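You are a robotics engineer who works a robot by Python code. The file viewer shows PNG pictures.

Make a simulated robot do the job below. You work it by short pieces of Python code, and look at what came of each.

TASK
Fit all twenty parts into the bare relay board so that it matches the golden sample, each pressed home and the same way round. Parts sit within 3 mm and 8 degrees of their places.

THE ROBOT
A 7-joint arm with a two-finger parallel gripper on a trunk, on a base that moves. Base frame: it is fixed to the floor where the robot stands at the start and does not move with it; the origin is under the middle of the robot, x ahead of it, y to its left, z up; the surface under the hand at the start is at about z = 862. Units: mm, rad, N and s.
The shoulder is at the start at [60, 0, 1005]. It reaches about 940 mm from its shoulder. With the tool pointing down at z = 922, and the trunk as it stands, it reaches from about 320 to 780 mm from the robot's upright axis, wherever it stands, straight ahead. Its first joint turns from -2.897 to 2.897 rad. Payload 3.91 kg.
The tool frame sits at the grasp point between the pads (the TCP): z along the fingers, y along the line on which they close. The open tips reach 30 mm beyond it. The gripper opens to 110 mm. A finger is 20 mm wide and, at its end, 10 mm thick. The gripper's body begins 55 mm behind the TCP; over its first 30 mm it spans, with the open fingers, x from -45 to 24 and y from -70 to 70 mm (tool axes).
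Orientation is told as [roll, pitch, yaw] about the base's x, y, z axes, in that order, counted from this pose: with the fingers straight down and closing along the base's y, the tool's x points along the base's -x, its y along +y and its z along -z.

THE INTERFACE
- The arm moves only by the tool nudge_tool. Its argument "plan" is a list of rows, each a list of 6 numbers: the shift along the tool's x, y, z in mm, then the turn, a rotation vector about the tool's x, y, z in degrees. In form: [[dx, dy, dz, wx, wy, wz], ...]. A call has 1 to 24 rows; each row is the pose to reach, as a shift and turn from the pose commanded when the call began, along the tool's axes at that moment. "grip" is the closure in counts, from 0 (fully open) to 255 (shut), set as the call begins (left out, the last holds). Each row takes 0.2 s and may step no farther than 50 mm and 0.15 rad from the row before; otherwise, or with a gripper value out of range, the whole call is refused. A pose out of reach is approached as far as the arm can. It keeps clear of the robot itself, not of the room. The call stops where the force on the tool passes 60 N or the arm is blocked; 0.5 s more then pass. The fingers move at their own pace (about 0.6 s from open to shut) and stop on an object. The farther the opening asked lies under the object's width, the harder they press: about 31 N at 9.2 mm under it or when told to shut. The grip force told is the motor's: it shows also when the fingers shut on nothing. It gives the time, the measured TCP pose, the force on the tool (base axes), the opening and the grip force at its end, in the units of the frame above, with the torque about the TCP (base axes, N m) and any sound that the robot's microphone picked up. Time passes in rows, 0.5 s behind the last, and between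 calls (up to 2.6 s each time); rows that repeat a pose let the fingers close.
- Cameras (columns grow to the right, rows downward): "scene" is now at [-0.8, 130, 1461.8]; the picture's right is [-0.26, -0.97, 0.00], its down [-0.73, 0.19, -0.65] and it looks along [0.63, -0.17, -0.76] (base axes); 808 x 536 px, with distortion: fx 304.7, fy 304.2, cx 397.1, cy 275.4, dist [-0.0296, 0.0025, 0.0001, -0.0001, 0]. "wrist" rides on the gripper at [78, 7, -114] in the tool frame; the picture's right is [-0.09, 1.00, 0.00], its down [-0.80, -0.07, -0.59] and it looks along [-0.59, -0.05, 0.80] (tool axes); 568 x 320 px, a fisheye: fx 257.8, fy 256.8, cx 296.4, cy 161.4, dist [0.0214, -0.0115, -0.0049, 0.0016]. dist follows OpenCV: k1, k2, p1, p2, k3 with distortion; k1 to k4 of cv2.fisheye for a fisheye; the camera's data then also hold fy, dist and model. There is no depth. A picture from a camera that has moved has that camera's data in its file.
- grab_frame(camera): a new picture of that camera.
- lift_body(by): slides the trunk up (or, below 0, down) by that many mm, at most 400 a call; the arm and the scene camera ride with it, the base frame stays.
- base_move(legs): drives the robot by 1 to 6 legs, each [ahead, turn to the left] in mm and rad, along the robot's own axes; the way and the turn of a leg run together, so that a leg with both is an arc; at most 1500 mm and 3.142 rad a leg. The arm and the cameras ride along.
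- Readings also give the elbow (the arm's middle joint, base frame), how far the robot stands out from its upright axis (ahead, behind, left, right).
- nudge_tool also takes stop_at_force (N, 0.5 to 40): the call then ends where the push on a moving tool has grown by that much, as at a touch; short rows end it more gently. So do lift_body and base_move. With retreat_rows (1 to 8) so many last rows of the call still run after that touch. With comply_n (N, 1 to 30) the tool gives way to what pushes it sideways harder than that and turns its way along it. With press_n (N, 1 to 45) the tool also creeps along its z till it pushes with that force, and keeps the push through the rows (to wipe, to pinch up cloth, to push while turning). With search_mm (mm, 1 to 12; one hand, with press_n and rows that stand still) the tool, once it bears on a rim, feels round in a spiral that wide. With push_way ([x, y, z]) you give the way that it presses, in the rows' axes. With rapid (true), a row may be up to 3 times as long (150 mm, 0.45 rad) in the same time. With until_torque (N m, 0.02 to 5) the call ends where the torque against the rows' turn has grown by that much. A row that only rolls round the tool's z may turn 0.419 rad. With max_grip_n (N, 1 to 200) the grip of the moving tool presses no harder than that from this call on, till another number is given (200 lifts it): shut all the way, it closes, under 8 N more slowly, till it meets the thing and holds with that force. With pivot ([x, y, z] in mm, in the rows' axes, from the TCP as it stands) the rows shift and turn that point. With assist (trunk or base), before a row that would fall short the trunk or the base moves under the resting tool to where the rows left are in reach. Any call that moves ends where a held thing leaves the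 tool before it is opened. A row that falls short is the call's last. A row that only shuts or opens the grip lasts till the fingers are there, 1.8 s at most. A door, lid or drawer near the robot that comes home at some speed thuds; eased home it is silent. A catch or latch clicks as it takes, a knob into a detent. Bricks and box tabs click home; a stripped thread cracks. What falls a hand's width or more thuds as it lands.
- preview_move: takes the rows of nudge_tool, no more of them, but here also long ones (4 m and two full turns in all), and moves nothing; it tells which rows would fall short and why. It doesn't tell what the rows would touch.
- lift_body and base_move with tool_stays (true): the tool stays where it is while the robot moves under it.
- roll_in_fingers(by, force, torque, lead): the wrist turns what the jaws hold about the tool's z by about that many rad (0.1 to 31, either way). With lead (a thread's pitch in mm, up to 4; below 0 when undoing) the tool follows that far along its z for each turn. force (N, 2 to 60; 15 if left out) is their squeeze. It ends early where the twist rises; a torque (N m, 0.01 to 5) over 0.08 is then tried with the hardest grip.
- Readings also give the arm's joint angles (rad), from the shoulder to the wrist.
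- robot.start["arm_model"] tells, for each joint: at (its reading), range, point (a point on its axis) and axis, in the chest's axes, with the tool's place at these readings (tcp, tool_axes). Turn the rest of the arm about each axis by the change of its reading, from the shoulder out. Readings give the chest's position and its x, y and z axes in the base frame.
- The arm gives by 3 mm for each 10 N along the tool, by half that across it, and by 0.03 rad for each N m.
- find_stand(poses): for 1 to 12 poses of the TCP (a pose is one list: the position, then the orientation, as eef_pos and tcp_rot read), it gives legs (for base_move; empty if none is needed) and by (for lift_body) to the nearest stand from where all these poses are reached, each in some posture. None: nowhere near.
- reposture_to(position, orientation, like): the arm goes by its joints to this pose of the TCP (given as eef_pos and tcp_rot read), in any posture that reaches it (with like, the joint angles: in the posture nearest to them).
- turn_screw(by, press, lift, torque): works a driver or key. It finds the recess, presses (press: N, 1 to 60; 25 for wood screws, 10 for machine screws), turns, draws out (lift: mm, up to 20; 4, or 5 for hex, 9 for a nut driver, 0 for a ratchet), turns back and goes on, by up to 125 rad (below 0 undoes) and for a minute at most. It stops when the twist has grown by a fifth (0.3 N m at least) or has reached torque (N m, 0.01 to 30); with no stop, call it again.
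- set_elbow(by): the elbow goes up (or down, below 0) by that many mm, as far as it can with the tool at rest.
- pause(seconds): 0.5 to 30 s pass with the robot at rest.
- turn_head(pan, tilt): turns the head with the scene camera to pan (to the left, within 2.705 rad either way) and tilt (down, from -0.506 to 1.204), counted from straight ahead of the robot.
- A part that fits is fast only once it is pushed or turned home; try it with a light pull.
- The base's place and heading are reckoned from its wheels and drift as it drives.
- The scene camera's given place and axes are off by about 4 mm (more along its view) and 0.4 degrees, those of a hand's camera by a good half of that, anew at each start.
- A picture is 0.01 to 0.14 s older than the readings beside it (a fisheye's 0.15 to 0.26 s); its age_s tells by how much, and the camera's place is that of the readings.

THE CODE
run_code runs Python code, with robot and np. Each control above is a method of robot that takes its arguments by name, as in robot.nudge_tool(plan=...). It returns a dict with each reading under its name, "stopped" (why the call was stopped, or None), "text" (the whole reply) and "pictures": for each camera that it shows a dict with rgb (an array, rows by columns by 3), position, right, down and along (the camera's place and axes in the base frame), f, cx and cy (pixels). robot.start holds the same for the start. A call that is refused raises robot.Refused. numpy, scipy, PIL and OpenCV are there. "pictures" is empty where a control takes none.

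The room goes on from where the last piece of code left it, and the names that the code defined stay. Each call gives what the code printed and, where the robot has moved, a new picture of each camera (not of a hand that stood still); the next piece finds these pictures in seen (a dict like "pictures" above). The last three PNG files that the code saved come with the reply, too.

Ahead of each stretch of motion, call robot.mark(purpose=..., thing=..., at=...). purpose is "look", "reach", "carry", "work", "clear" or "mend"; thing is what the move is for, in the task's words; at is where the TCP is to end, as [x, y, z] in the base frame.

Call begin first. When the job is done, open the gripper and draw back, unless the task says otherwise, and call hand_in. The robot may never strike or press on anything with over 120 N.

Request:
begin()

```text
The code runs in /workdir/runs/start0.
clock: 0.0
eef_pos: [393.6, -119.2, 1136.5]
tcp_rot: [0.0, 0.0, 0.0]
force: [0.1, 0.4, 0.0]
wrist_torque: [-0.08, 0.0, -0.03]
finger_gap: 110.0
grasp_force: 0.0
joint angles: [0.185, -0.086, -0.147, 1.89, -0.012, 1.337, -0.328]
elbow: [63.2, -8.9, 1386.0]
trunk travel left (down, up): [-450.0, 160.0]
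robot x, y, heading: [-0.9, 1.3, -0.003]
stands out: [443.0, 250.0, 258.0, 258.0]
chest position: [0.2, -1.0, 1003.8]
chest axes: [[1.0, 0.0, 0.0], [0.0, 1.0, 0.0], [0.0, 0.0, 1.0]]
head pan, tilt: [-0.258, 0.864]
at 0 s; pictures: scene, wrist
```

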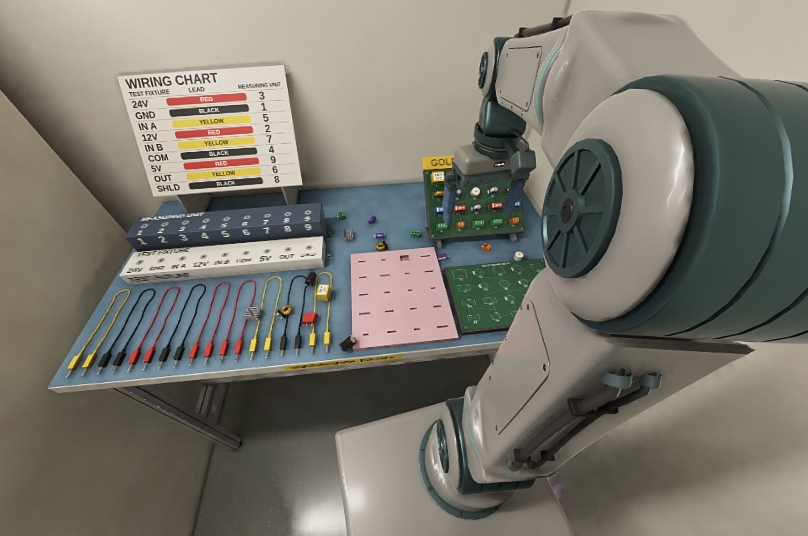

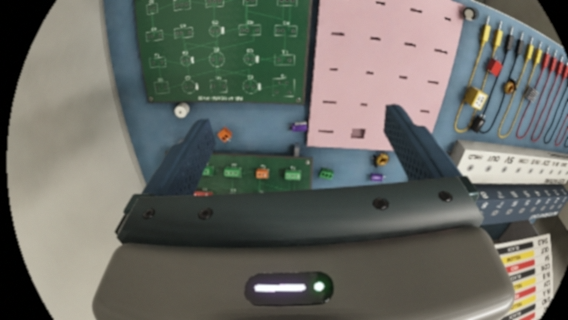

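```python
import numpy as np, cv2
from PIL import Image
s=robot.start
print(s.keys())
for k,v in s.items():
    if k not in('pictures',): print(k, v)
for c,p in s['pictures'].items():
    print(c,{k:(v if k!='rgb' else v.shape) for k,v in p.items()})
def crop(img,x0,y0,x1,y1,sc,name):
    a=img[y0:y1,x0:x1]
    b=cv2.resize(a,None,fx=sc,fy=sc,interpolation=cv2.INTER_CUBIC)
    Image.fromarray(b).save(name)
crop(s['pictures']['scene']['rgb'],220,140,570,380,4,'a.png')
crop(s['pictures']['wrist']['rgb'],100,0,568,220,3,'b.png')
```

```text
dict_keys(['stopped', 'text', 'clock', 'eef_pos', 'tcp_rot', 'force', 'wrist_torque', 'finger_gap', 'grasp_force', 'joint angles', 'elbow', 'trunk travel left (down, up)', 'robot x, y, heading', 'stands out', 'chest position', 'chest axes', 'head pan, tilt', 'pictures', 'arm_model'])
stopped None
text clock: 0.0
eef_pos: [393.6, -119.2, 1136.5]
tcp_rot: [0.0, 0.0, 0.0]
force: [0.1, 0.4, 0.0]
wrist_torque: [-0.08, 0.0, -0.03]
finger_gap: 110.0
grasp_force: 0.0
joint angles: [0.185, -0.086, -0.147, 1.89, -0.012, 1.337, -0.328]
elbow: [63.2, -8.9, 1386.0]
trunk travel left (down, up): [-450.0, 160.0]
robot x, y, heading: [-0.9, 1.3, -0.003]
stands out: [443.0, 250.0, 258.0, 258.0]
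chest position: [0.2, -1.0, 1003.8]
chest axes: [[1.0, 0.0, 0.0], [0.0, 1.0, 0.0], [0.0, 0.0, 1.0]]
head pan, tilt: [-0.258, 0.864]
clock 0.0
eef_pos [393.6, -119.2, 1136.5]
tcp_rot [0.0, 0.0, 0.0]
force [0.1, 0.4, 0.0]
wrist_torque [-0.08, 0.0, -0.03]
finger_gap 110.0
grasp_force 0.0
joint angles [0.185, -0.086, -0.147, 1.89, -0.012, 1.337, -0.328]
elbow [63.2, -8.9, 1386.0]
trunk travel left (down, up) [-450.0, 160.0]
robot x, y, heading [-0.9, 1.3, -0.003]
stands out [443.0, 250.0, 258.0, 258.0]
chest position [0.2, -1.0, 1003.8]
chest axes [[1.0, 0.0, 0.0], [0.0, 1.0, 0.0], [0.0, 0.0, 1.0]]
head pan, tilt [-0.258, 0.864]
arm_model {'at': [0.18466, -0.08552, -0.14608, 1.89002, -0.01257, 1.33622, -0.32742], 'range': [[-2.86234, 2.86234], [-1.46608, 2.05949], [-2.56563, 2.56563], [0.03491, 2.56563], [-2.86234, 2.86234], [-2.00713, 2.00713], [-3.00197, 3.00197]], 'point': [[60.0, 0.0, -159.9], [60.0, 0.0, 0.1], [50.4, 1.7, 113.6], [63.7, -6.4, 381.9], [175.0, -44.7, 392.6], [394.2, -119.1, 337.3], [394.2, -119.1, 267.3]], 'axis': [[0.0, 0.0, -1.0], [0.1837, 0.983, 0.0], [-0.084, 0.0156, 0.9963], [0.3243, 0.9459, 0.0125], [0.921, -0.3127, -0.2325], [0.3216, 0.9469, 0.0002], [0.0001, 0.0002, -1.0]], 'slides': [False, False, False, False, False, False, False], 'tcp': [394.2, -119.1, 132.3], 'tool_axes': [[-1.0, 0.0, -0.0001], [0.0, 1.0, 0.0002], [0.0001, 0.0002, -1.0]]}
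scene {'position': array([-8.0000e-01,  1.3000e+02,  1.4618e+03]), 'right': array([-0.2558, -0.9667,  0.    ]), 'down': array([-0.7347,  0.1944, -0.6499]), 'along': array([ 0.6283, -0.1663, -0.76  ]), 'f': 304.7, 'cx': 397.1, 'cy': 275.4, 'fy': 304.2, 'dist': array([-0.0296,  0.0025,  0.0001, -0.0001,  0.    ]), 'model': 'radial', 'age_s': 0.049, 'rgb': (536, 808, 3)}
wrist {'position': array([ 315.1, -112. , 1250. ]), 'right': array([ 0.0876,  0.9961, -0.001 ]), 'down': array([ 0.8   , -0.0698,  0.5959]), 'along': array([ 0.5936, -0.053 , -0.803 ]), 'f': 257.8, 'cx': 296.4, 'cy': 161.4, 'fy': 256.8, 'dist': array([ 0.0214, -0.0115, -0.0049,  0.0016]), 'model': 'fisheye', 'age_s': 0.225, 'rgb': (320, 568, 3)}
at 0 s; pictures: a.png, b.png
```

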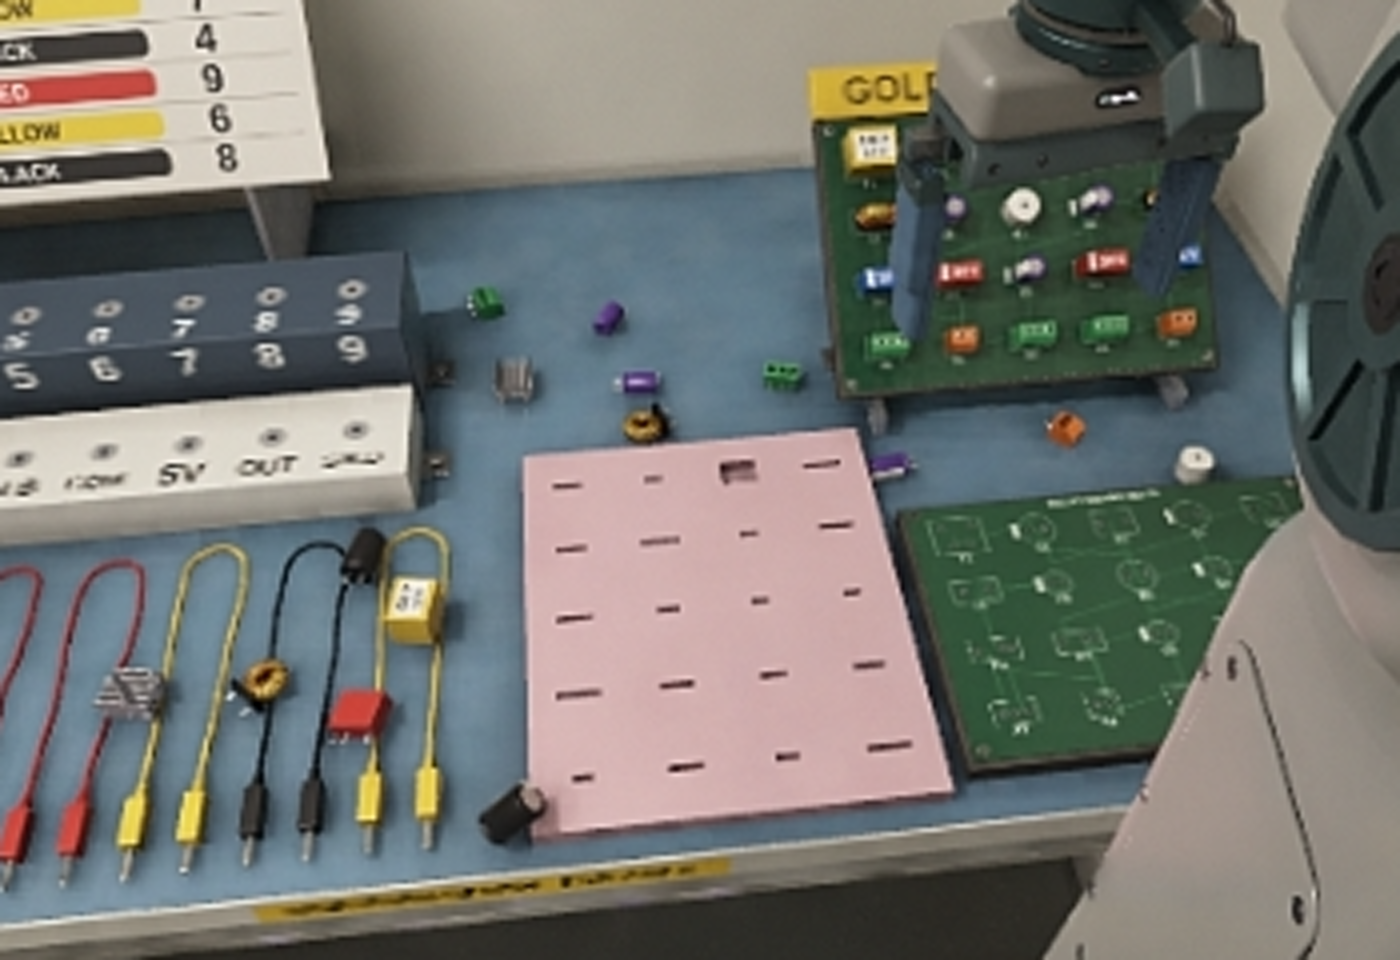

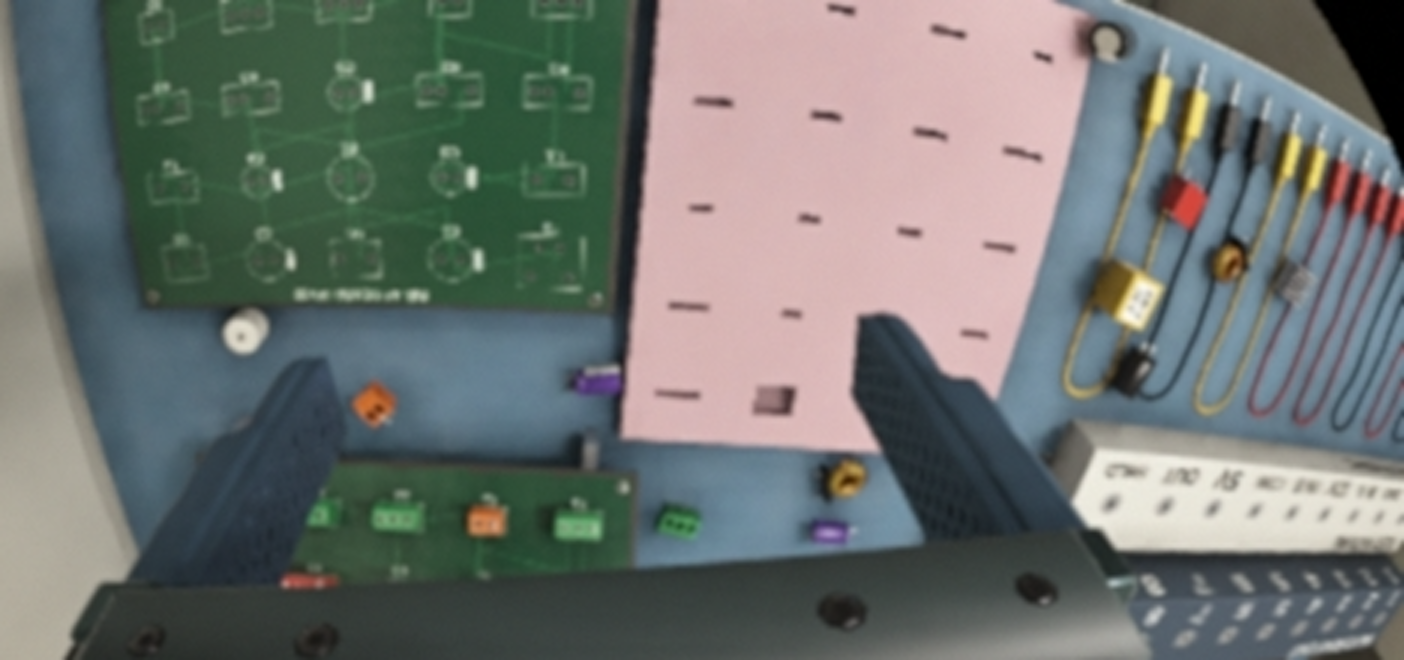

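```python
r=robot.grab_frame(camera='scene'); print(r.keys(), r['text'])
S0=r['pictures']['scene']
r=robot.grab_frame(camera='wrist'); W0=r['pictures']['wrist']
crop(S0['rgb'],0,0,808,536,2,'a.png')
crop(W0['rgb'],0,0,568,320,3,'b.png')
import inspect
print([m for m in dir(robot) if not m.startswith('_')])
```

```text
dict_keys(['stopped', 'text', 'taken', 'pictures']) taken
['Refused', 'start']
at 0 s; pictures: a.png, b.png
```

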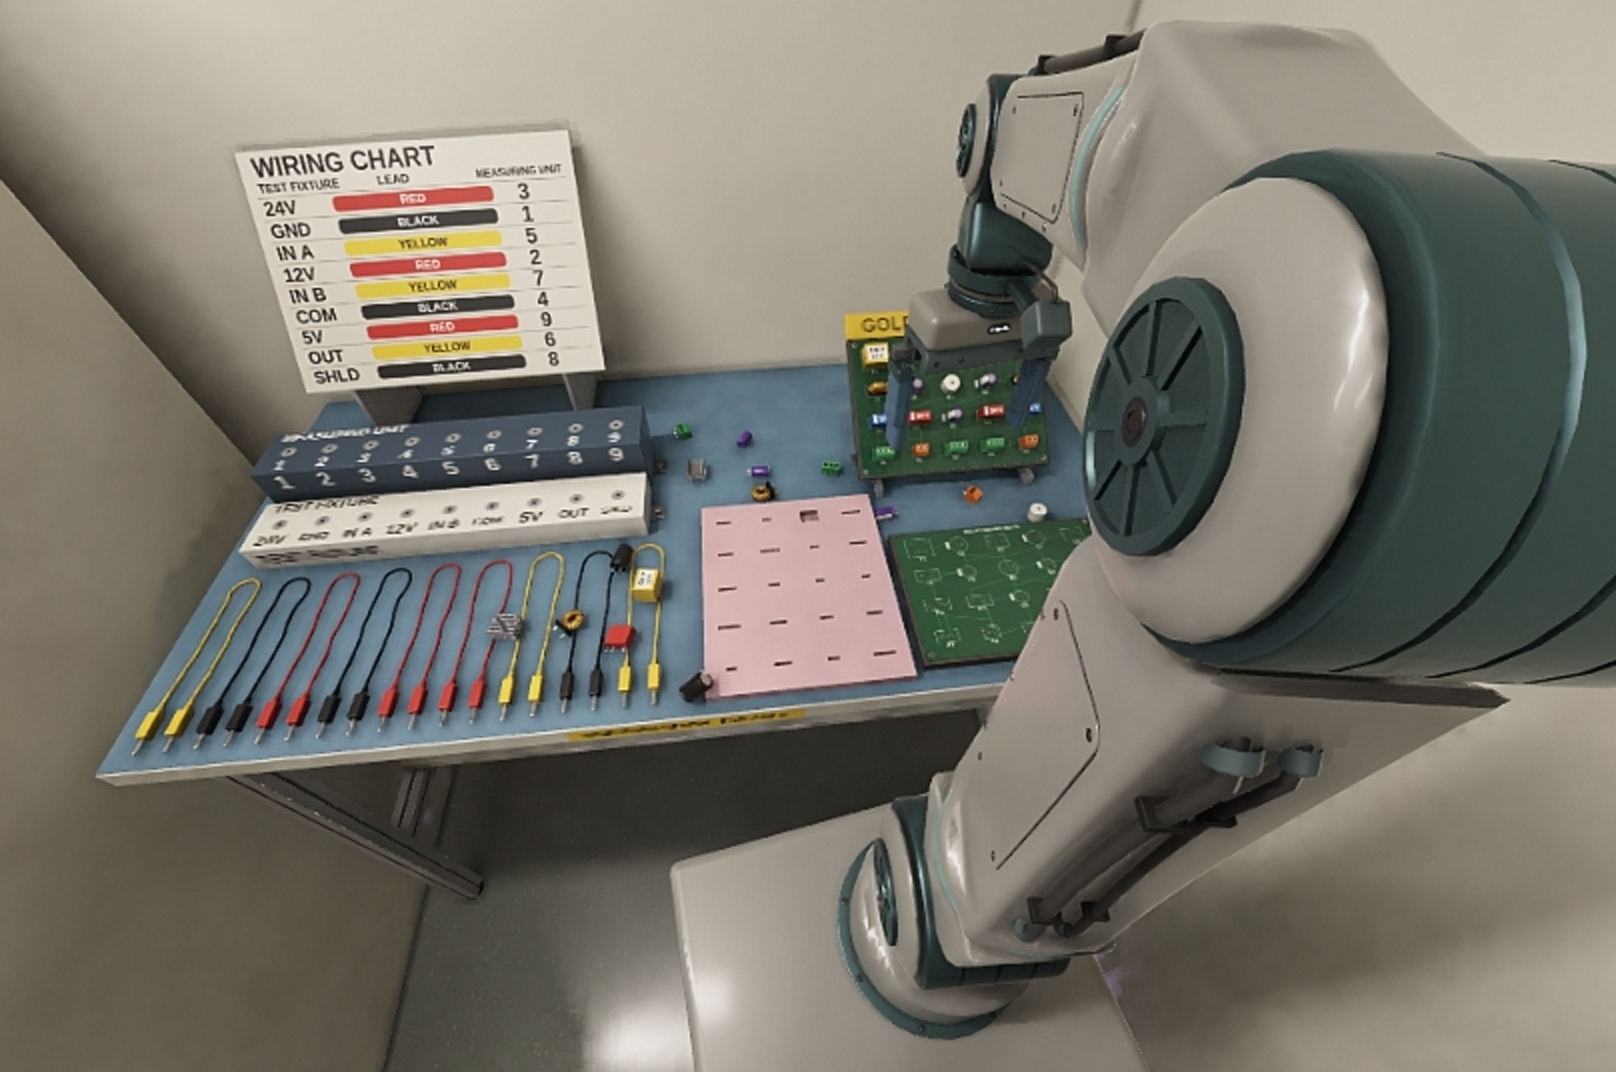

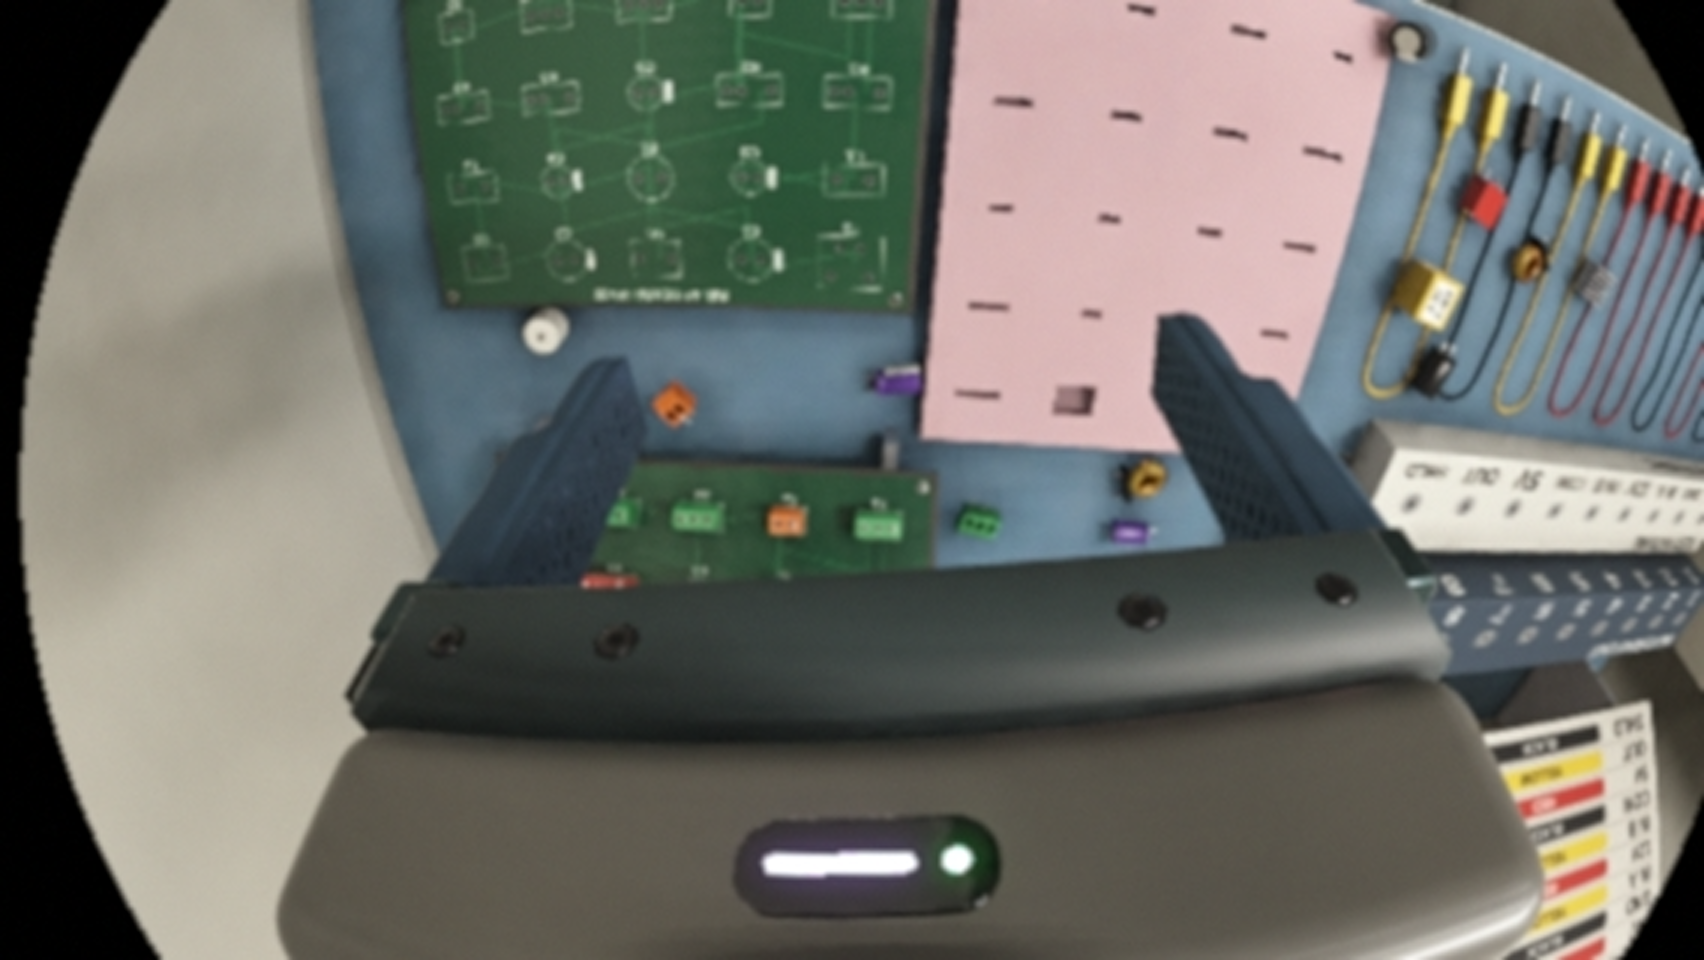

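```python
import pickle
from scipy.spatial.transform import Rotation as Rot
def camR(p): return np.array([p['right'],p['down'],p['along']])
def proj(p,X):
    X=np.asarray(X,float); sh=X.shape[:-1]; X=X.reshape(-1,3)
    Y=(X-p['position'])@camR(p).T
    d=p['dist']
    if p['model']=='fisheye':
        r=np.hypot(Y[:,0],Y[:,1])+1e-12; th=np.arctan2(r,Y[:,2])
        td=th*(1+d[0]*th**2+d[1]*th**4+d[2]*th**6+d[3]*th**8)
        u=td*Y[:,0]/r; v=td*Y[:,1]/r
    else:
        z=np.where(Y[:,2]>1,Y[:,2],np.nan)
        x=Y[:,0]/z;y=Y[:,1]/z;r2=x*x+y*y
        k=1+d[0]*r2+d[1]*r2**2+d[4]*r2**3
        u=x*k+2*d[2]*x*y+d[3]*(r2+2*x*x); v=y*k+d[2]*(r2+2*y*y)+2*d[3]*x*y
    return np.stack([u*p['f']+p['cx'],v*p['fy']+p['cy']],-1).reshape(*sh,2)
def ray(p,uv):
    uv=np.asarray(uv,float); sh=uv.shape[:-1]; uv=uv.reshape(-1,2)
    a=(uv[:,0]-p['cx'])/p['f']; b=(uv[:,1]-p['cy'])/p['fy']; d=p['dist']
    if p['model']=='fisheye':
        td=np.hypot(a,b)+1e-12; th=td.copy()
        for i in range(20): th=td/(1+d[0]*th**2+d[1]*th**4+d[2]*th**6+d[3]*th**8)
        Y=np.stack([np.sin(th)*a/td,np.sin(th)*b/td,np.cos(th)],-1)
    else:
        x=a.copy();y=b.copy()
        for i in range(30):
            r2=x*x+y*y;k=1+d[0]*r2+d[1]*r2**2+d[4]*r2**3
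            x=(a-2*d[2]*x*y-d[3]*(r2+2*x*x))/k; y=(b-d[2]*(r2+2*y*y)-2*d[3]*x*y)/k
        Y=np.stack([x,y,np.ones_like(x)],-1); Y/=np.linalg.norm(Y,axis=1,keepdims=True)
    return (Y@camR(p)).reshape(*sh,3)
def onz(p,uv,z):
    d=ray(p,uv); t=(z-p['position'][2])/d[...,2]
    return p['position']+d*t[...,None]
def tri(obs):
    A=np.zeros((3,3));b=np.zeros(3)
    for p,uv in obs:
        d=ray(p,uv);M=np.eye(3)-np.outer(d,d);A+=M;b+=M@p['position']
    X=np.linalg.solve(A,b)
    return X,[np.round(proj(p,X)-uv,1) for p,uv in obs]
def ortho(p,x0,x1,y0,y1,z,sc,name=None,grid=50):
    # up = +x, left = +y
    xs=x1-(np.arange(int((x1-x0)*sc))+.5)/sc; ys=y1-(np.arange(int((y1-y0)*sc))+.5)/sc
    X,Y=np.meshgrid(xs,ys,indexing='ij')
    uv=proj(p,np.stack([X,Y,np.full_like(X,z)],-1)).astype(np.float32)
    im=cv2.remap(p['rgb'],uv[...,0],uv[...,1],cv2.INTER_CUBIC)
    if grid:
        for x in np.arange(np.ceil(x0/grid)*grid,x1,grid):
            r=int((x1-x)*sc); cv2.line(im,(0,r),(12,r),(255,255,0),1); cv2.putText(im,str(int(x)),(14,r+4),0,.45,(255,255,0),1)
        for y in np.arange(np.ceil(y0/grid)*grid,y1,grid):
            c=int((y1-y)*sc); cv2.line(im,(c,0),(c,12),(255,255,0),1); cv2.putText(im,str(int(y)),(c-12,26),0,.45,(255,255,0),1)
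    if name: Image.fromarray(im).save(name)
    return im
def sc_(u,v): return (220+(u+.5)/4-.5,140+(v+.5)/4-.5)
def w3(u,v): return ((u+.5)/3-.5,(v+.5)/3-.5)
for nm,a,b in [('foam far right',sc_(857,430),w3(922,438)),('slot',sc_(822,464),w3(977,395)),('slot2',sc_(583,778),w3(1343,56)),('pcb screw',sc_(908,520),w3(897,299)),('buzzer',sc_(1196,458),w3(541,335)),('green',sc_(783,373),w3(979,522)),('purple',sc_(641,382),w3(1129,532)),('red',sc_(360,712),w3(1486,203)),('relay',sc_(412,598),w3(1437,305)),('gold screw',sc_(851,385),w3(923,487)),('blackcap',sc_(531,797),w3(1406,43)),('plug',sc_(428,846),w3(1466,50))]:
    print(nm,*tri([(S0,np.array(a)),(W0,np.array(b))]))
ortho(S0,250,800,-450,450,855,1.8,'a.png');ortho(W0,250,800,-450,450,855,1.8,'b.png')
```

```text
foam far right [ 549.54400723 -116.70167112  886.73752773] [array([-0.7, -0.7]), array([-0.9, -1.3])]
slot [526.04686371 -84.68551627 884.76035578] [array([-0.5, -0.5]), array([-0.7, -1. ])]
slot2 [340.74437046 112.63846651 875.58343407] [array([-0.7, -0.7]), array([-0.8, -1.1])]
pcb screw [ 468.46081134 -123.71104647  879.85339378] [array([-0.6, -0.4]), array([-0.9, -0.8])]
buzzer [ 460.90916948 -318.62147539  891.88670052] [array([-1.6,  0. ]), array([-2.3, -0.4])]
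green [613.24606223 -85.14772472 888.98401988] [array([-0.2, -0.3]), array([-0.3, -0.5])]
purple [635.80638638  12.15652517 883.15029533] [array([-0.1, -0.3]), array([-0.2, -0.4])]
red [414.00887166 226.64167658 876.75384719] [array([-0.5, -0.7]), array([-0.5, -1. ])]
relay [473.18368799 187.53847126 895.86629323] [array([-0.4, -0.7]), array([-0.5, -1. ])]
gold screw [ 567.07534585 -117.26828956  910.89250724] [array([-0.3, -0.4]), array([-0.5, -0.7])]
blackcap [327.80698006 141.67108015 890.8586115 ] [array([-0.7, -0.7]), array([-0.8, -1.2])]
plug [325.43644743 199.88874929 869.81193394] [array([-0.8, -1. ]), array([-0.9, -1.4])]
at 0 s; pictures: a.png, b.png
```

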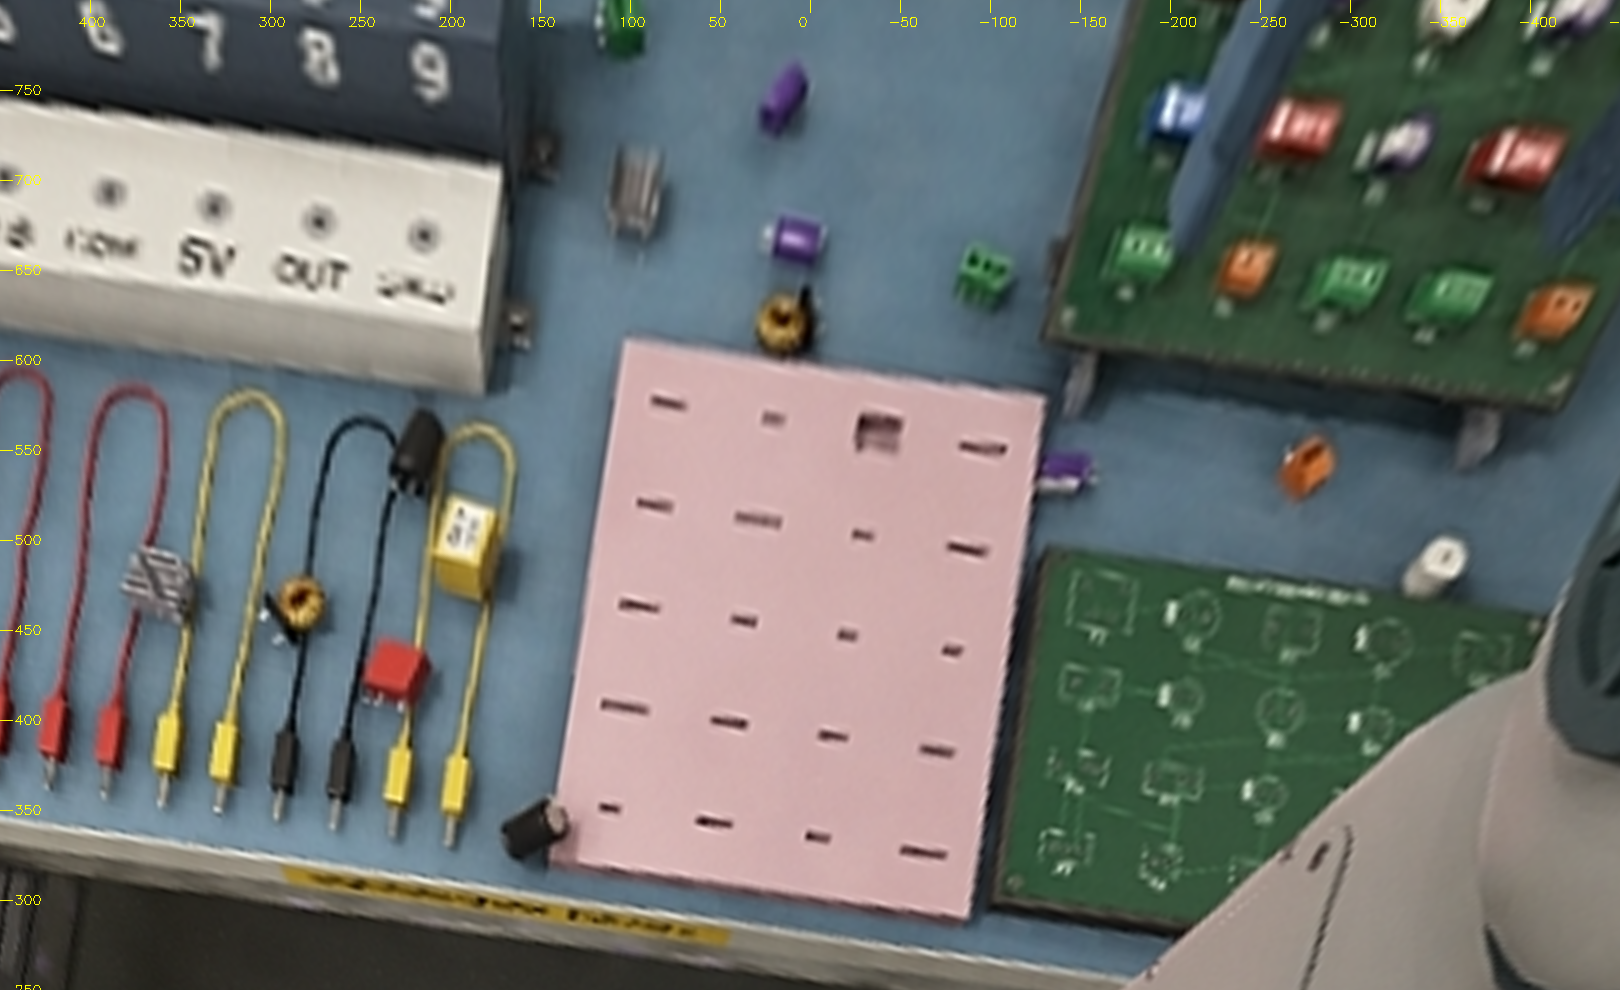

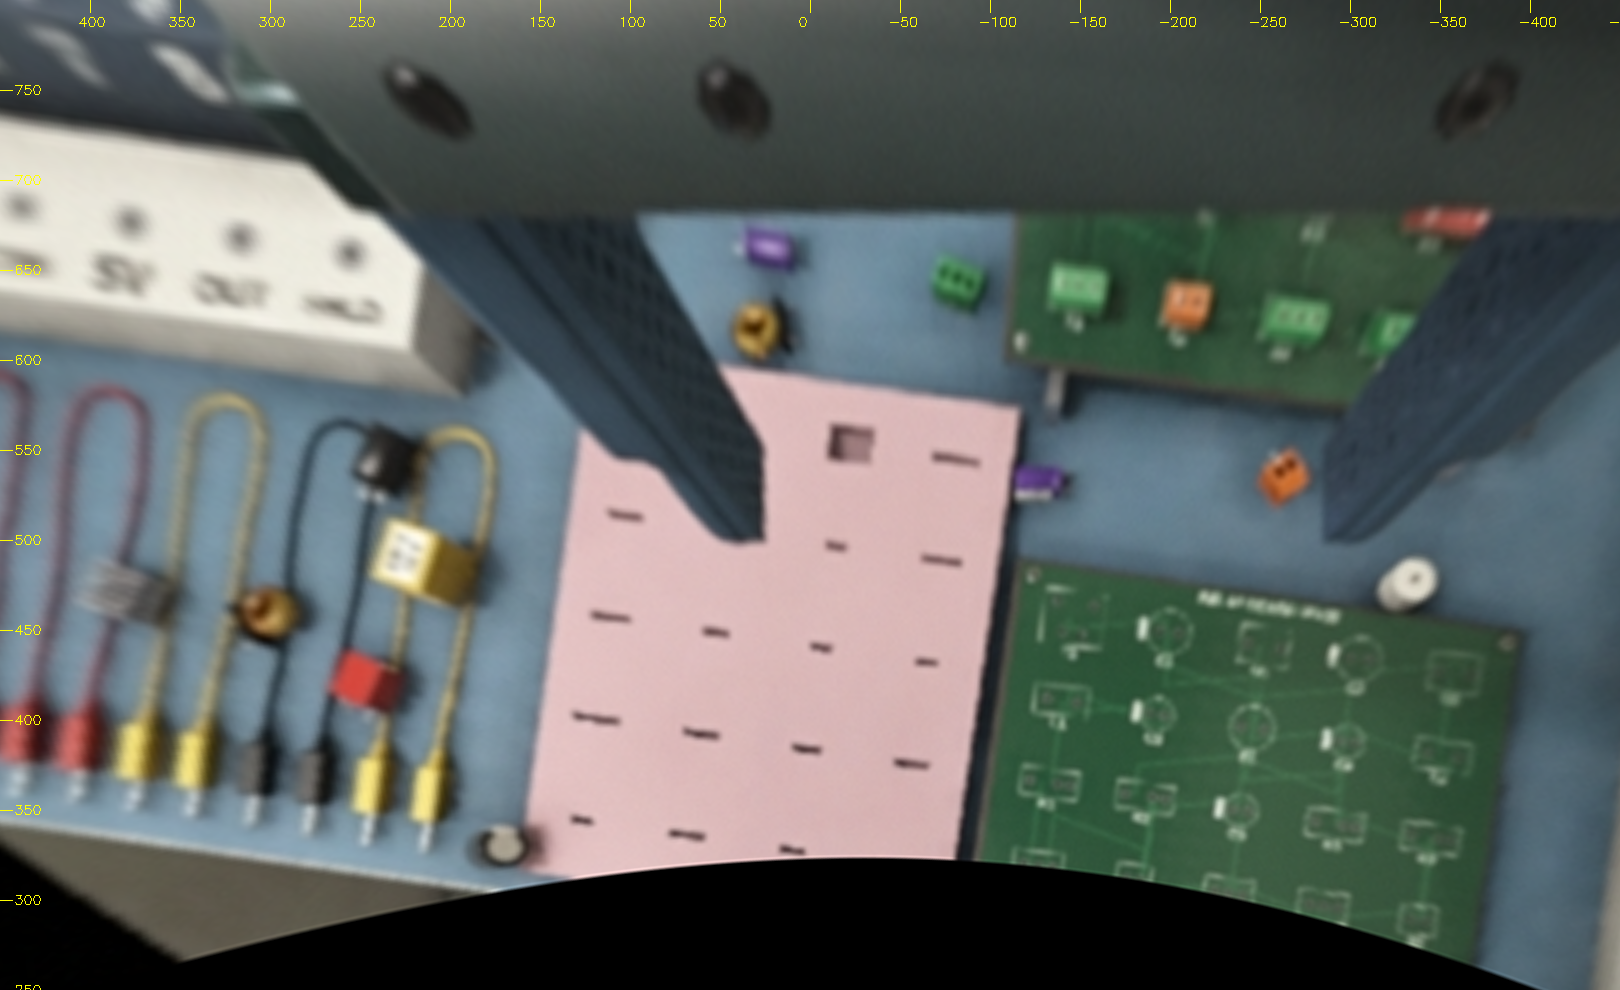

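```python
import time
r=robot.pause(seconds=0.5); print(r['text'])
S1=robot.grab_frame(camera='scene')['pictures']['scene']
crop(S1['rgb'],220,140,570,380,4,'a.png')
```

```text
clock: 0.5
eef_pos: [393.6, -119.2, 1136.6]
tcp_rot: [0.0, 0.0, 0.0]
force: [0.2, 0.6, -0.5]
mean force: [-0.11, -0.2, 0.09]
wrist_torque: [0.0, -0.01, -0.03]
finger_gap: 110.0
grasp_force: 0.0
joint angles: [0.185, -0.086, -0.147, 1.89, -0.012, 1.337, -0.328]
elbow: [63.2, -8.9, 1386.0]
trunk travel left (down, up): [-450.0, 160.0]
robot x, y, heading: [-0.9, 1.3, -0.003]
stands out: [443.0, 250.0, 258.0, 258.0]
chest position: [0.2, -1.0, 1003.8]
chest axes: [[1.0, 0.0, 0.0], [0.0, 1.0, 0.0], [0.0, 0.0, 1.0]]
head pan, tilt: [-0.258, 0.864]
at 1 s; pictures: scene, wrist, a.png
```

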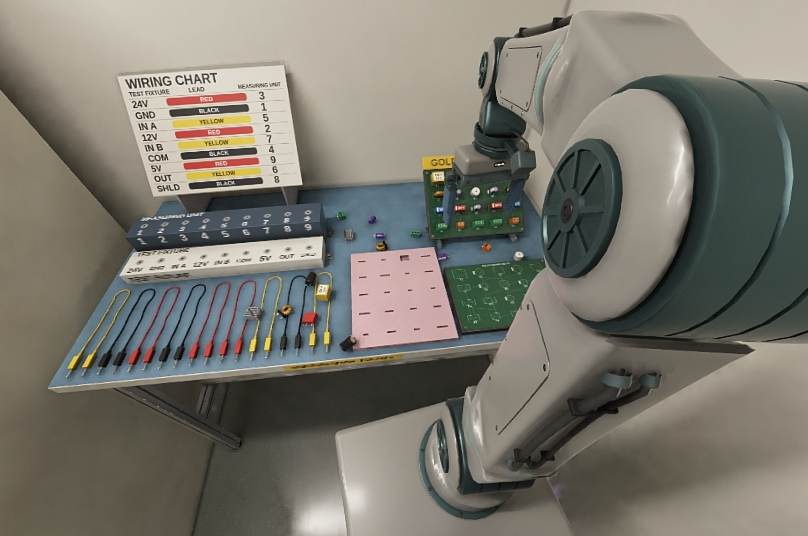

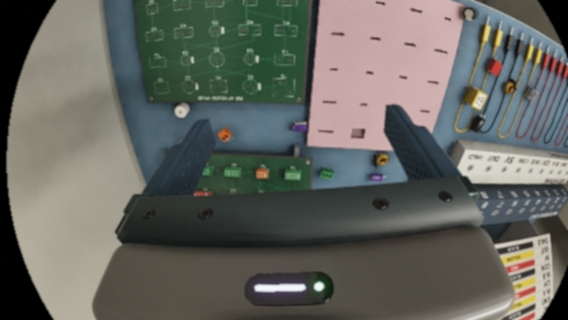

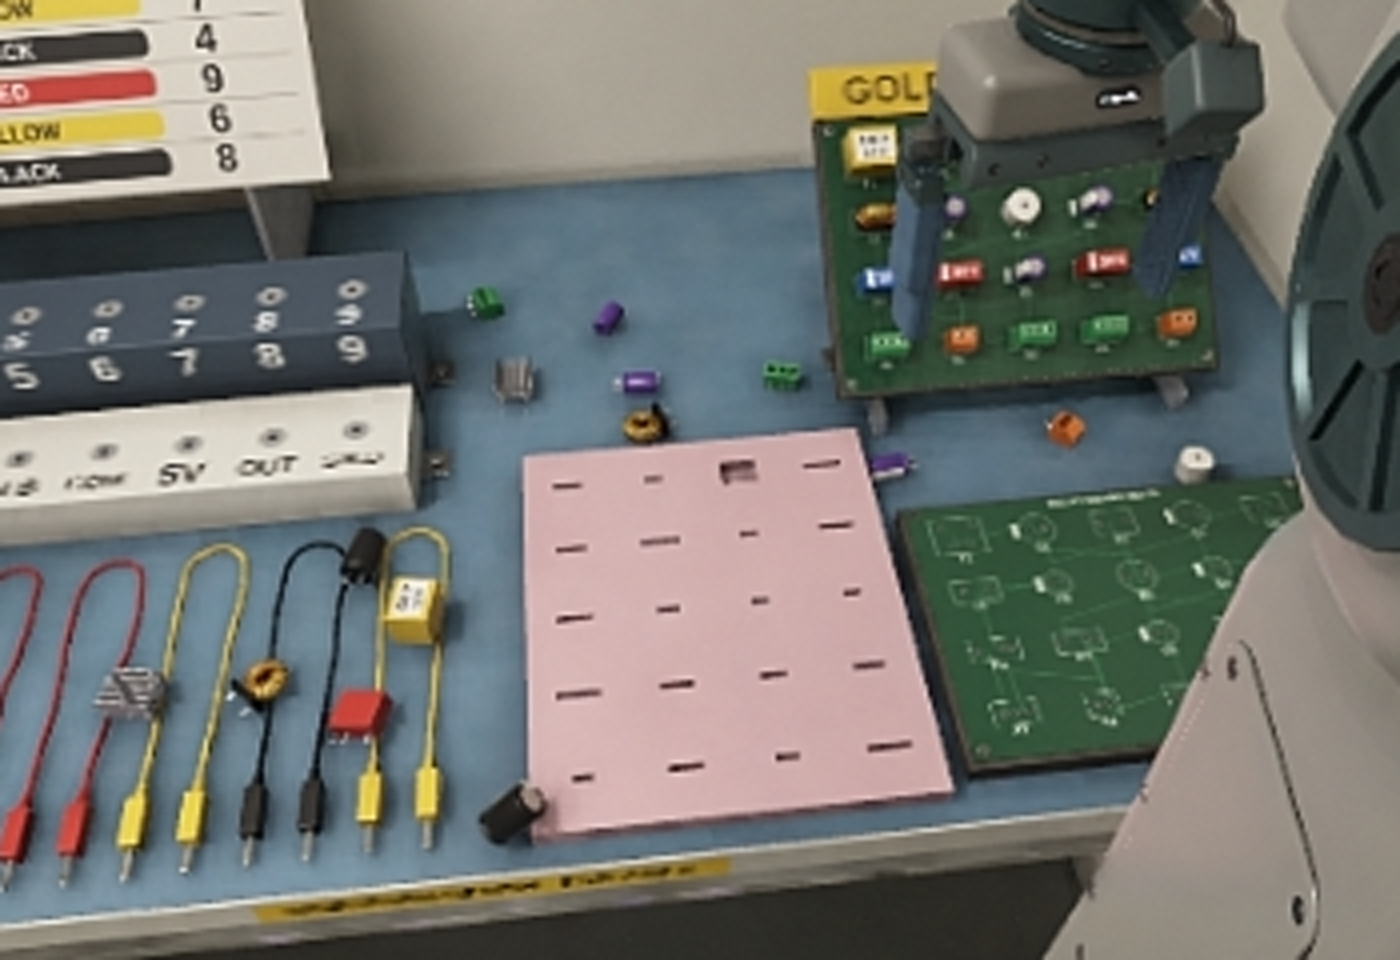

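```python
zb=872
print(onz(W0,np.array(w3(897,299)),zb),onz(W0,np.array(w3(453,297)),zb),onz(S0,np.array(sc_(908,520)),zb),onz(S0,np.array(sc_(981,750)),zb),onz(S0,np.array(sc_(1290,483)),zb))
# table edges
for nm,uv in [('near left corner',(48.5,388)),('far left',(164,201)),('far edge',(420,183)),('near edge',(500,341)),('right edge',(541,214))]:
    print(nm,onz(S0,np.array(uv),862).round())
for uv in [w3(313,20),w3(340,230),w3(430,550)]: print('right edge',onz(W0,np.array(uv),862).round())
from scipy.optimize import least_squares
def gfit(x):
    R=Rot.from_euler('yz',[-x[3],x[4]]).as_matrix()
    P=np.array([[0,0,0],[0,-258,0],[175,0,0]])@R.T+x[:3]
    return np.r_[(proj(S0,P)-np.array([sc_(851,385),sc_(1207,356),sc_(829,131)])).ravel(),proj(W0,P[0])-np.array(w3(923,487))]
o=least_squares(gfit,[567,-117,910,.7,-.12]);print(o.x,o.fun)
```

```text
[ 473.27631414 -122.70366829  872.        ] [ 437.82963333 -375.66956816  872.        ] [ 473.03505169 -128.15937165  872.        ] [ 301.33174737 -106.1907466   872.        ] [ 438.72288767 -388.15810942  872.        ]
near left corner [385. 759. 862.]
far left [1013.  670.  862.]
far edge [ 888. -188.  862.]
near edge [ 254. -171.  862.]
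right edge [ 626. -506.  862.]
right edge [ 254. -427.  862.]
right edge [ 382. -450.  862.]
right edge [ 633. -492.  862.]
[ 5.73868677e+02 -1.18173116e+02  9.03082689e+02  7.21135707e-01
 -1.44097426e-01] [-1.07442098  0.07551842  0.74695306  0.39925282 -1.08869193 -0.562071
 -0.88495314 -0.17401061]
at 1 s; pictures: none, as the robot has not moved
```

```python
from scipy.spatial.transform import Slerp
R0=np.diag([-1.,1,-1])
def rpy2R(a): return Rot.from_euler('xyz',a).as_matrix()@R0
def R2rpy(R): return Rot.from_matrix(R@R0).as_euler('xyz')
def Rz(a): return Rot.from_euler('z',a).as_matrix()
def Ry(a): return Rot.from_euler('y',a).as_matrix()
def Rx(a): return Rot.from_euler('x',a).as_matrix()
D=np.deg2rad
ST={'last':r,'log':[]}
PICS=[]
def upd(r):
    ST['last']=r; ST['log'].append({k:v for k,v in r.items() if k!='pictures'}); return r
def cur():
    r=ST['last']; return np.array(r['eef_pos'],float),rpy2R(r['tcp_rot'])
def brief(r=None):
    r=r or ST['last']
    print('t',r['clock'],'pos',r['eef_pos'],'rot',r['tcp_rot'],'F',r.get('mean force',r['force']),'T',r['wrist_torque'],'gap',r['finger_gap'],'gf',r['grasp_force'],'stop',r['stopped'])
    print('   q',r['joint angles'],'elbow',r['elbow'])
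    known=('clock','eef_pos','tcp_rot','force','mean force','wrist_torque','finger_gap','grasp_force','joint angles','elbow','trunk travel','robot x','stands out','chest','head pan')
    for l in r['text'].split('\n'):
        if not l.startswith(known): print('   >>',l)
def torow(p0,R0_,p,R):
    return list(map(float,np.r_[R0_.T@(np.asarray(p)-p0),np.rad2deg(Rot.from_matrix(R0_.T@R).as_rotvec())]))
def mkpath(wps,v=40,w=0.13,start=None,blend=25):
    """rows through waypoints [(p,R),..]; rounded corners, eased ends"""
    p0,Ra=start or cur()
    P=[p0]+[np.asarray(a,float) for a,b in wps]; RR=[Ra]+[b for a,b in wps]
    L=[max(np.linalg.norm(P[i+1]-P[i])/v,Rot.from_matrix(RR[i].T@RR[i+1]).magnitude()/w,1e-4) for i in range(len(wps))]
    T=np.r_[0,np.cumsum(L)]
    sl=Slerp(T,Rot.from_matrix(np.array(RR)))
    n=int(np.ceil(T[-1]+1.0))
    st=np.ones(n)
    if n>=3: st[0]=.6; st[-1]=.4
    ts=np.minimum(np.cumsum(st)/st.sum()*T[-1],T[-1])
    P=np.array(P)
    return [(np.array([np.interp(t,T,P[:,k]) for k in range(3)]),sl(t).as_matrix()) for t in ts]
def run_rows(poses,hold=0,**kw):
    poses=list(poses)+[poses[-1]]*hold
    while poses:
        p0,Ra=cur(); ch=poses[:24]; poses=poses[24:]
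        r=upd(robot.nudge_tool(plan=[torow(p0,Ra,p,R) for p,R in ch],**kw))
        if r['stopped']: break
    return r
def go(*wps,v=40,w=0.13,hold=0,**kw):
    r=run_rows(mkpath(wps,v,w),hold,**kw); brief(r); return r
def prev(*wps):
    p0,Ra=cur(); r=robot.preview_move(plan=[torow(p0,Ra,p,R) for p,R in wps]); print(r['text']); return r
def snap(cam='wrist',n=4,tag=''):
    ps=[robot.grab_frame(camera=cam)['pictures'][cam] for i in range(n)]
    p=dict(ps[-1]); p['rgb']=np.mean([q['rgb'] for q in ps],0).round().astype(np.uint8)
    p['tcp'],p['R']=cur(); p['gap']=ST['last']['finger_gap']; p['tag']=tag; p['cam']=cam
    PICS.append(p); print('pic',len(PICS)-1,cam,tag); return p
def show(p,name,sc=3,box=None):
    h,w=p['rgb'].shape[:2]; b=box or (0,0,w,h); crop(p['rgb'],*b,sc,name)
def gripc(mm): return int(round(np.clip(255*(1-mm/110),0,255)))
W0=snap('wrist',tag='start'); S0=snap('scene',tag='start')
tg=(np.array([570,-250,1085.]),rpy2R([0,-0.42,-0.13]))
prev(tg)
robot.mark(purpose='look',thing='golden sample',at=list(tg[0]))
go(tg)
G1=snap(tag='golden'); show(G1,'a.png')
```

```text
pic 0 wrist start
pic 1 scene start
every row is in reach
t 2.5 pos [570.3, -250.8, 1086.2] rot [0.005, -0.42, -0.135] F [-0.4, 0.6, 0.3] T [-0.01, -0.03, 0.0] gap 110.0 gf 0.0 stop None
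   q [0.342, 0.305, -0.213, 1.616, 0.3, 0.859, -0.553] elbow [197.4, -59.7, 1351.6]
   >> joints allow a turn about the tool's z of: [4.014, -2.618]
pic 2 wrist golden
at 3 s; pictures: scene, wrist, a.png
```

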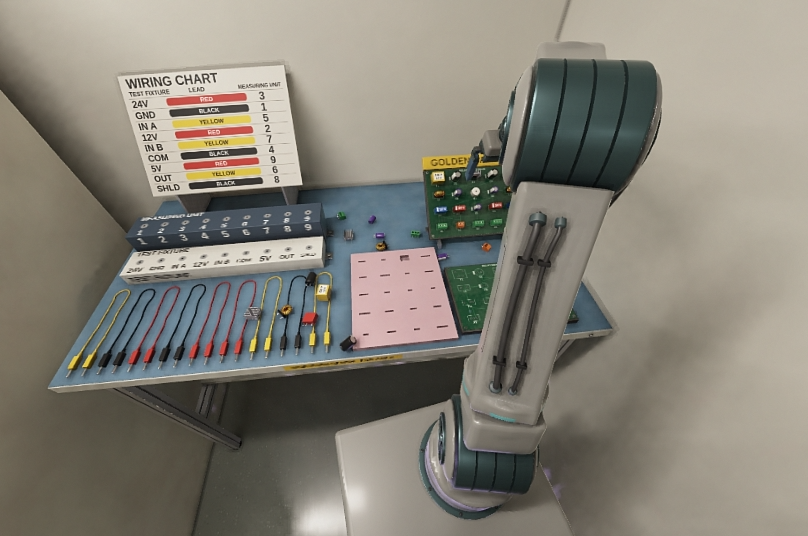

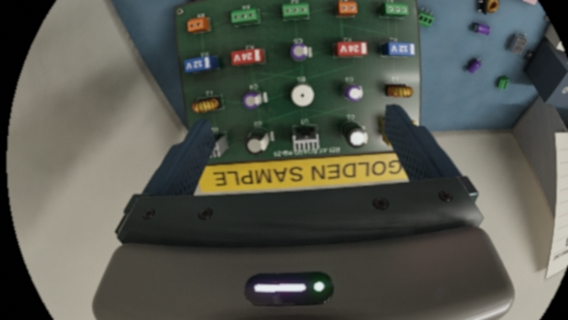

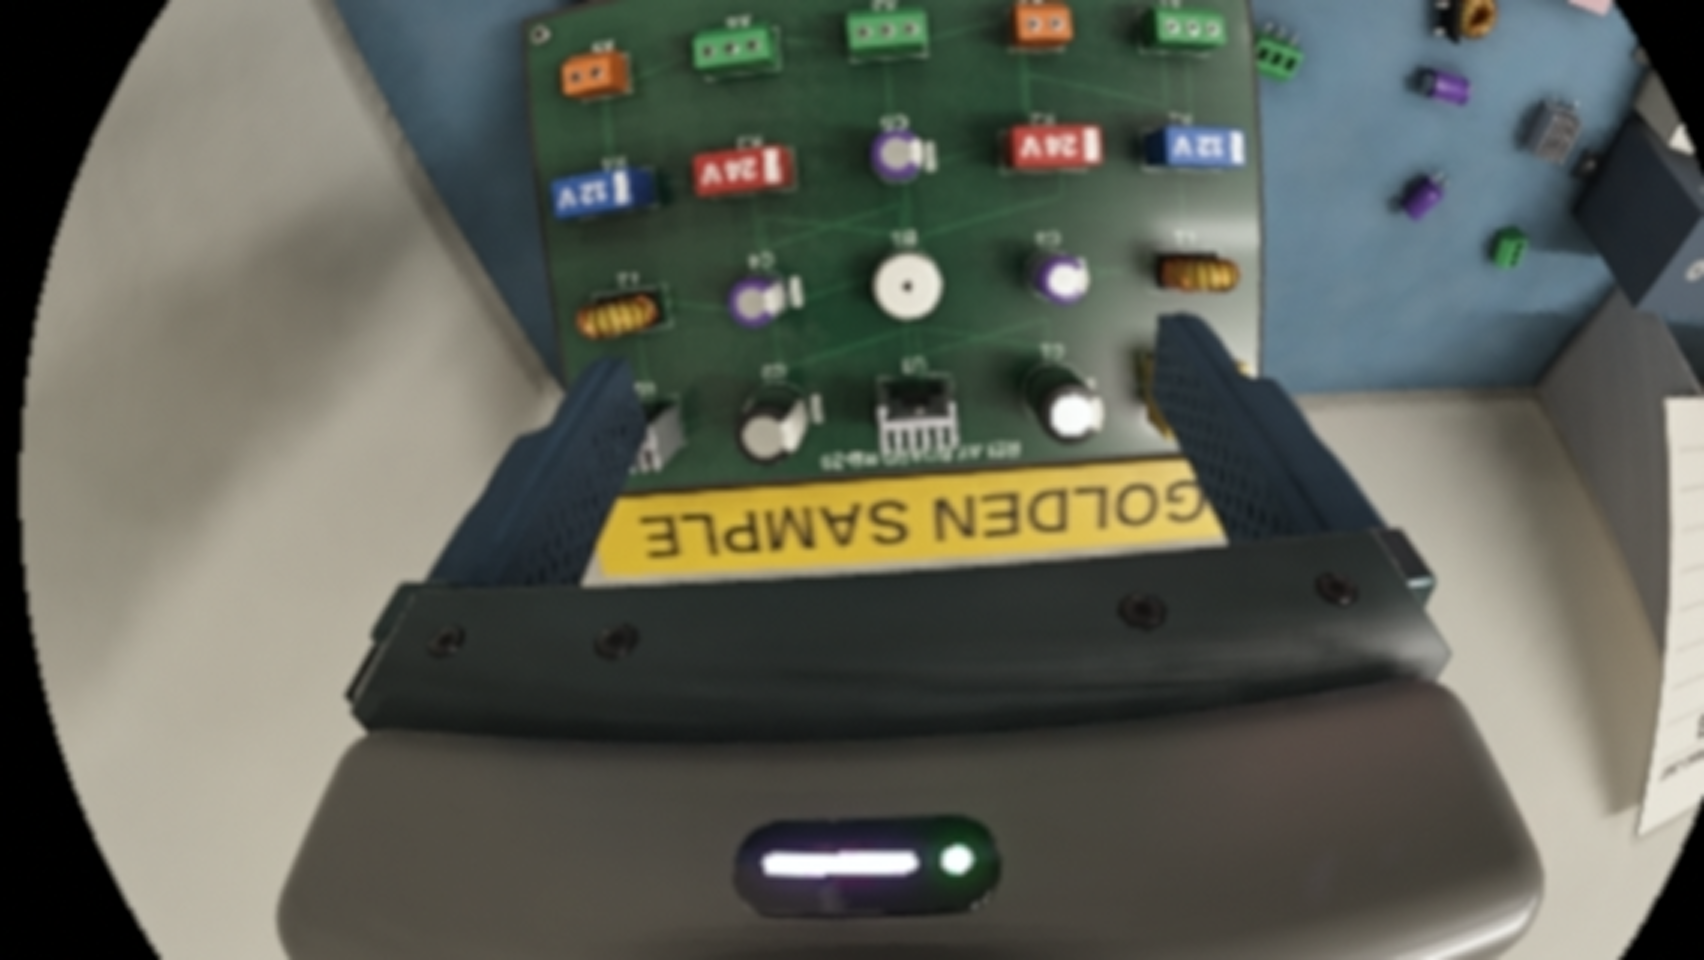

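```python
S2=snap('scene',n=6)
show(S2,'a.png',8,(520,270,640,380))
show(S2,'b.png',10,(410,145,530,265))
im=cv2.resize(np.ascontiguousarray(G1['rgb'][::-1,::-1][150:320,130:410]),None,fx=6,fy=6,interpolation=cv2.INTER_CUBIC); Image.fromarray(im).save('c.png')
```

```text
pic 3 scene
at 3 s; pictures: a.png, b.png, c.png
```

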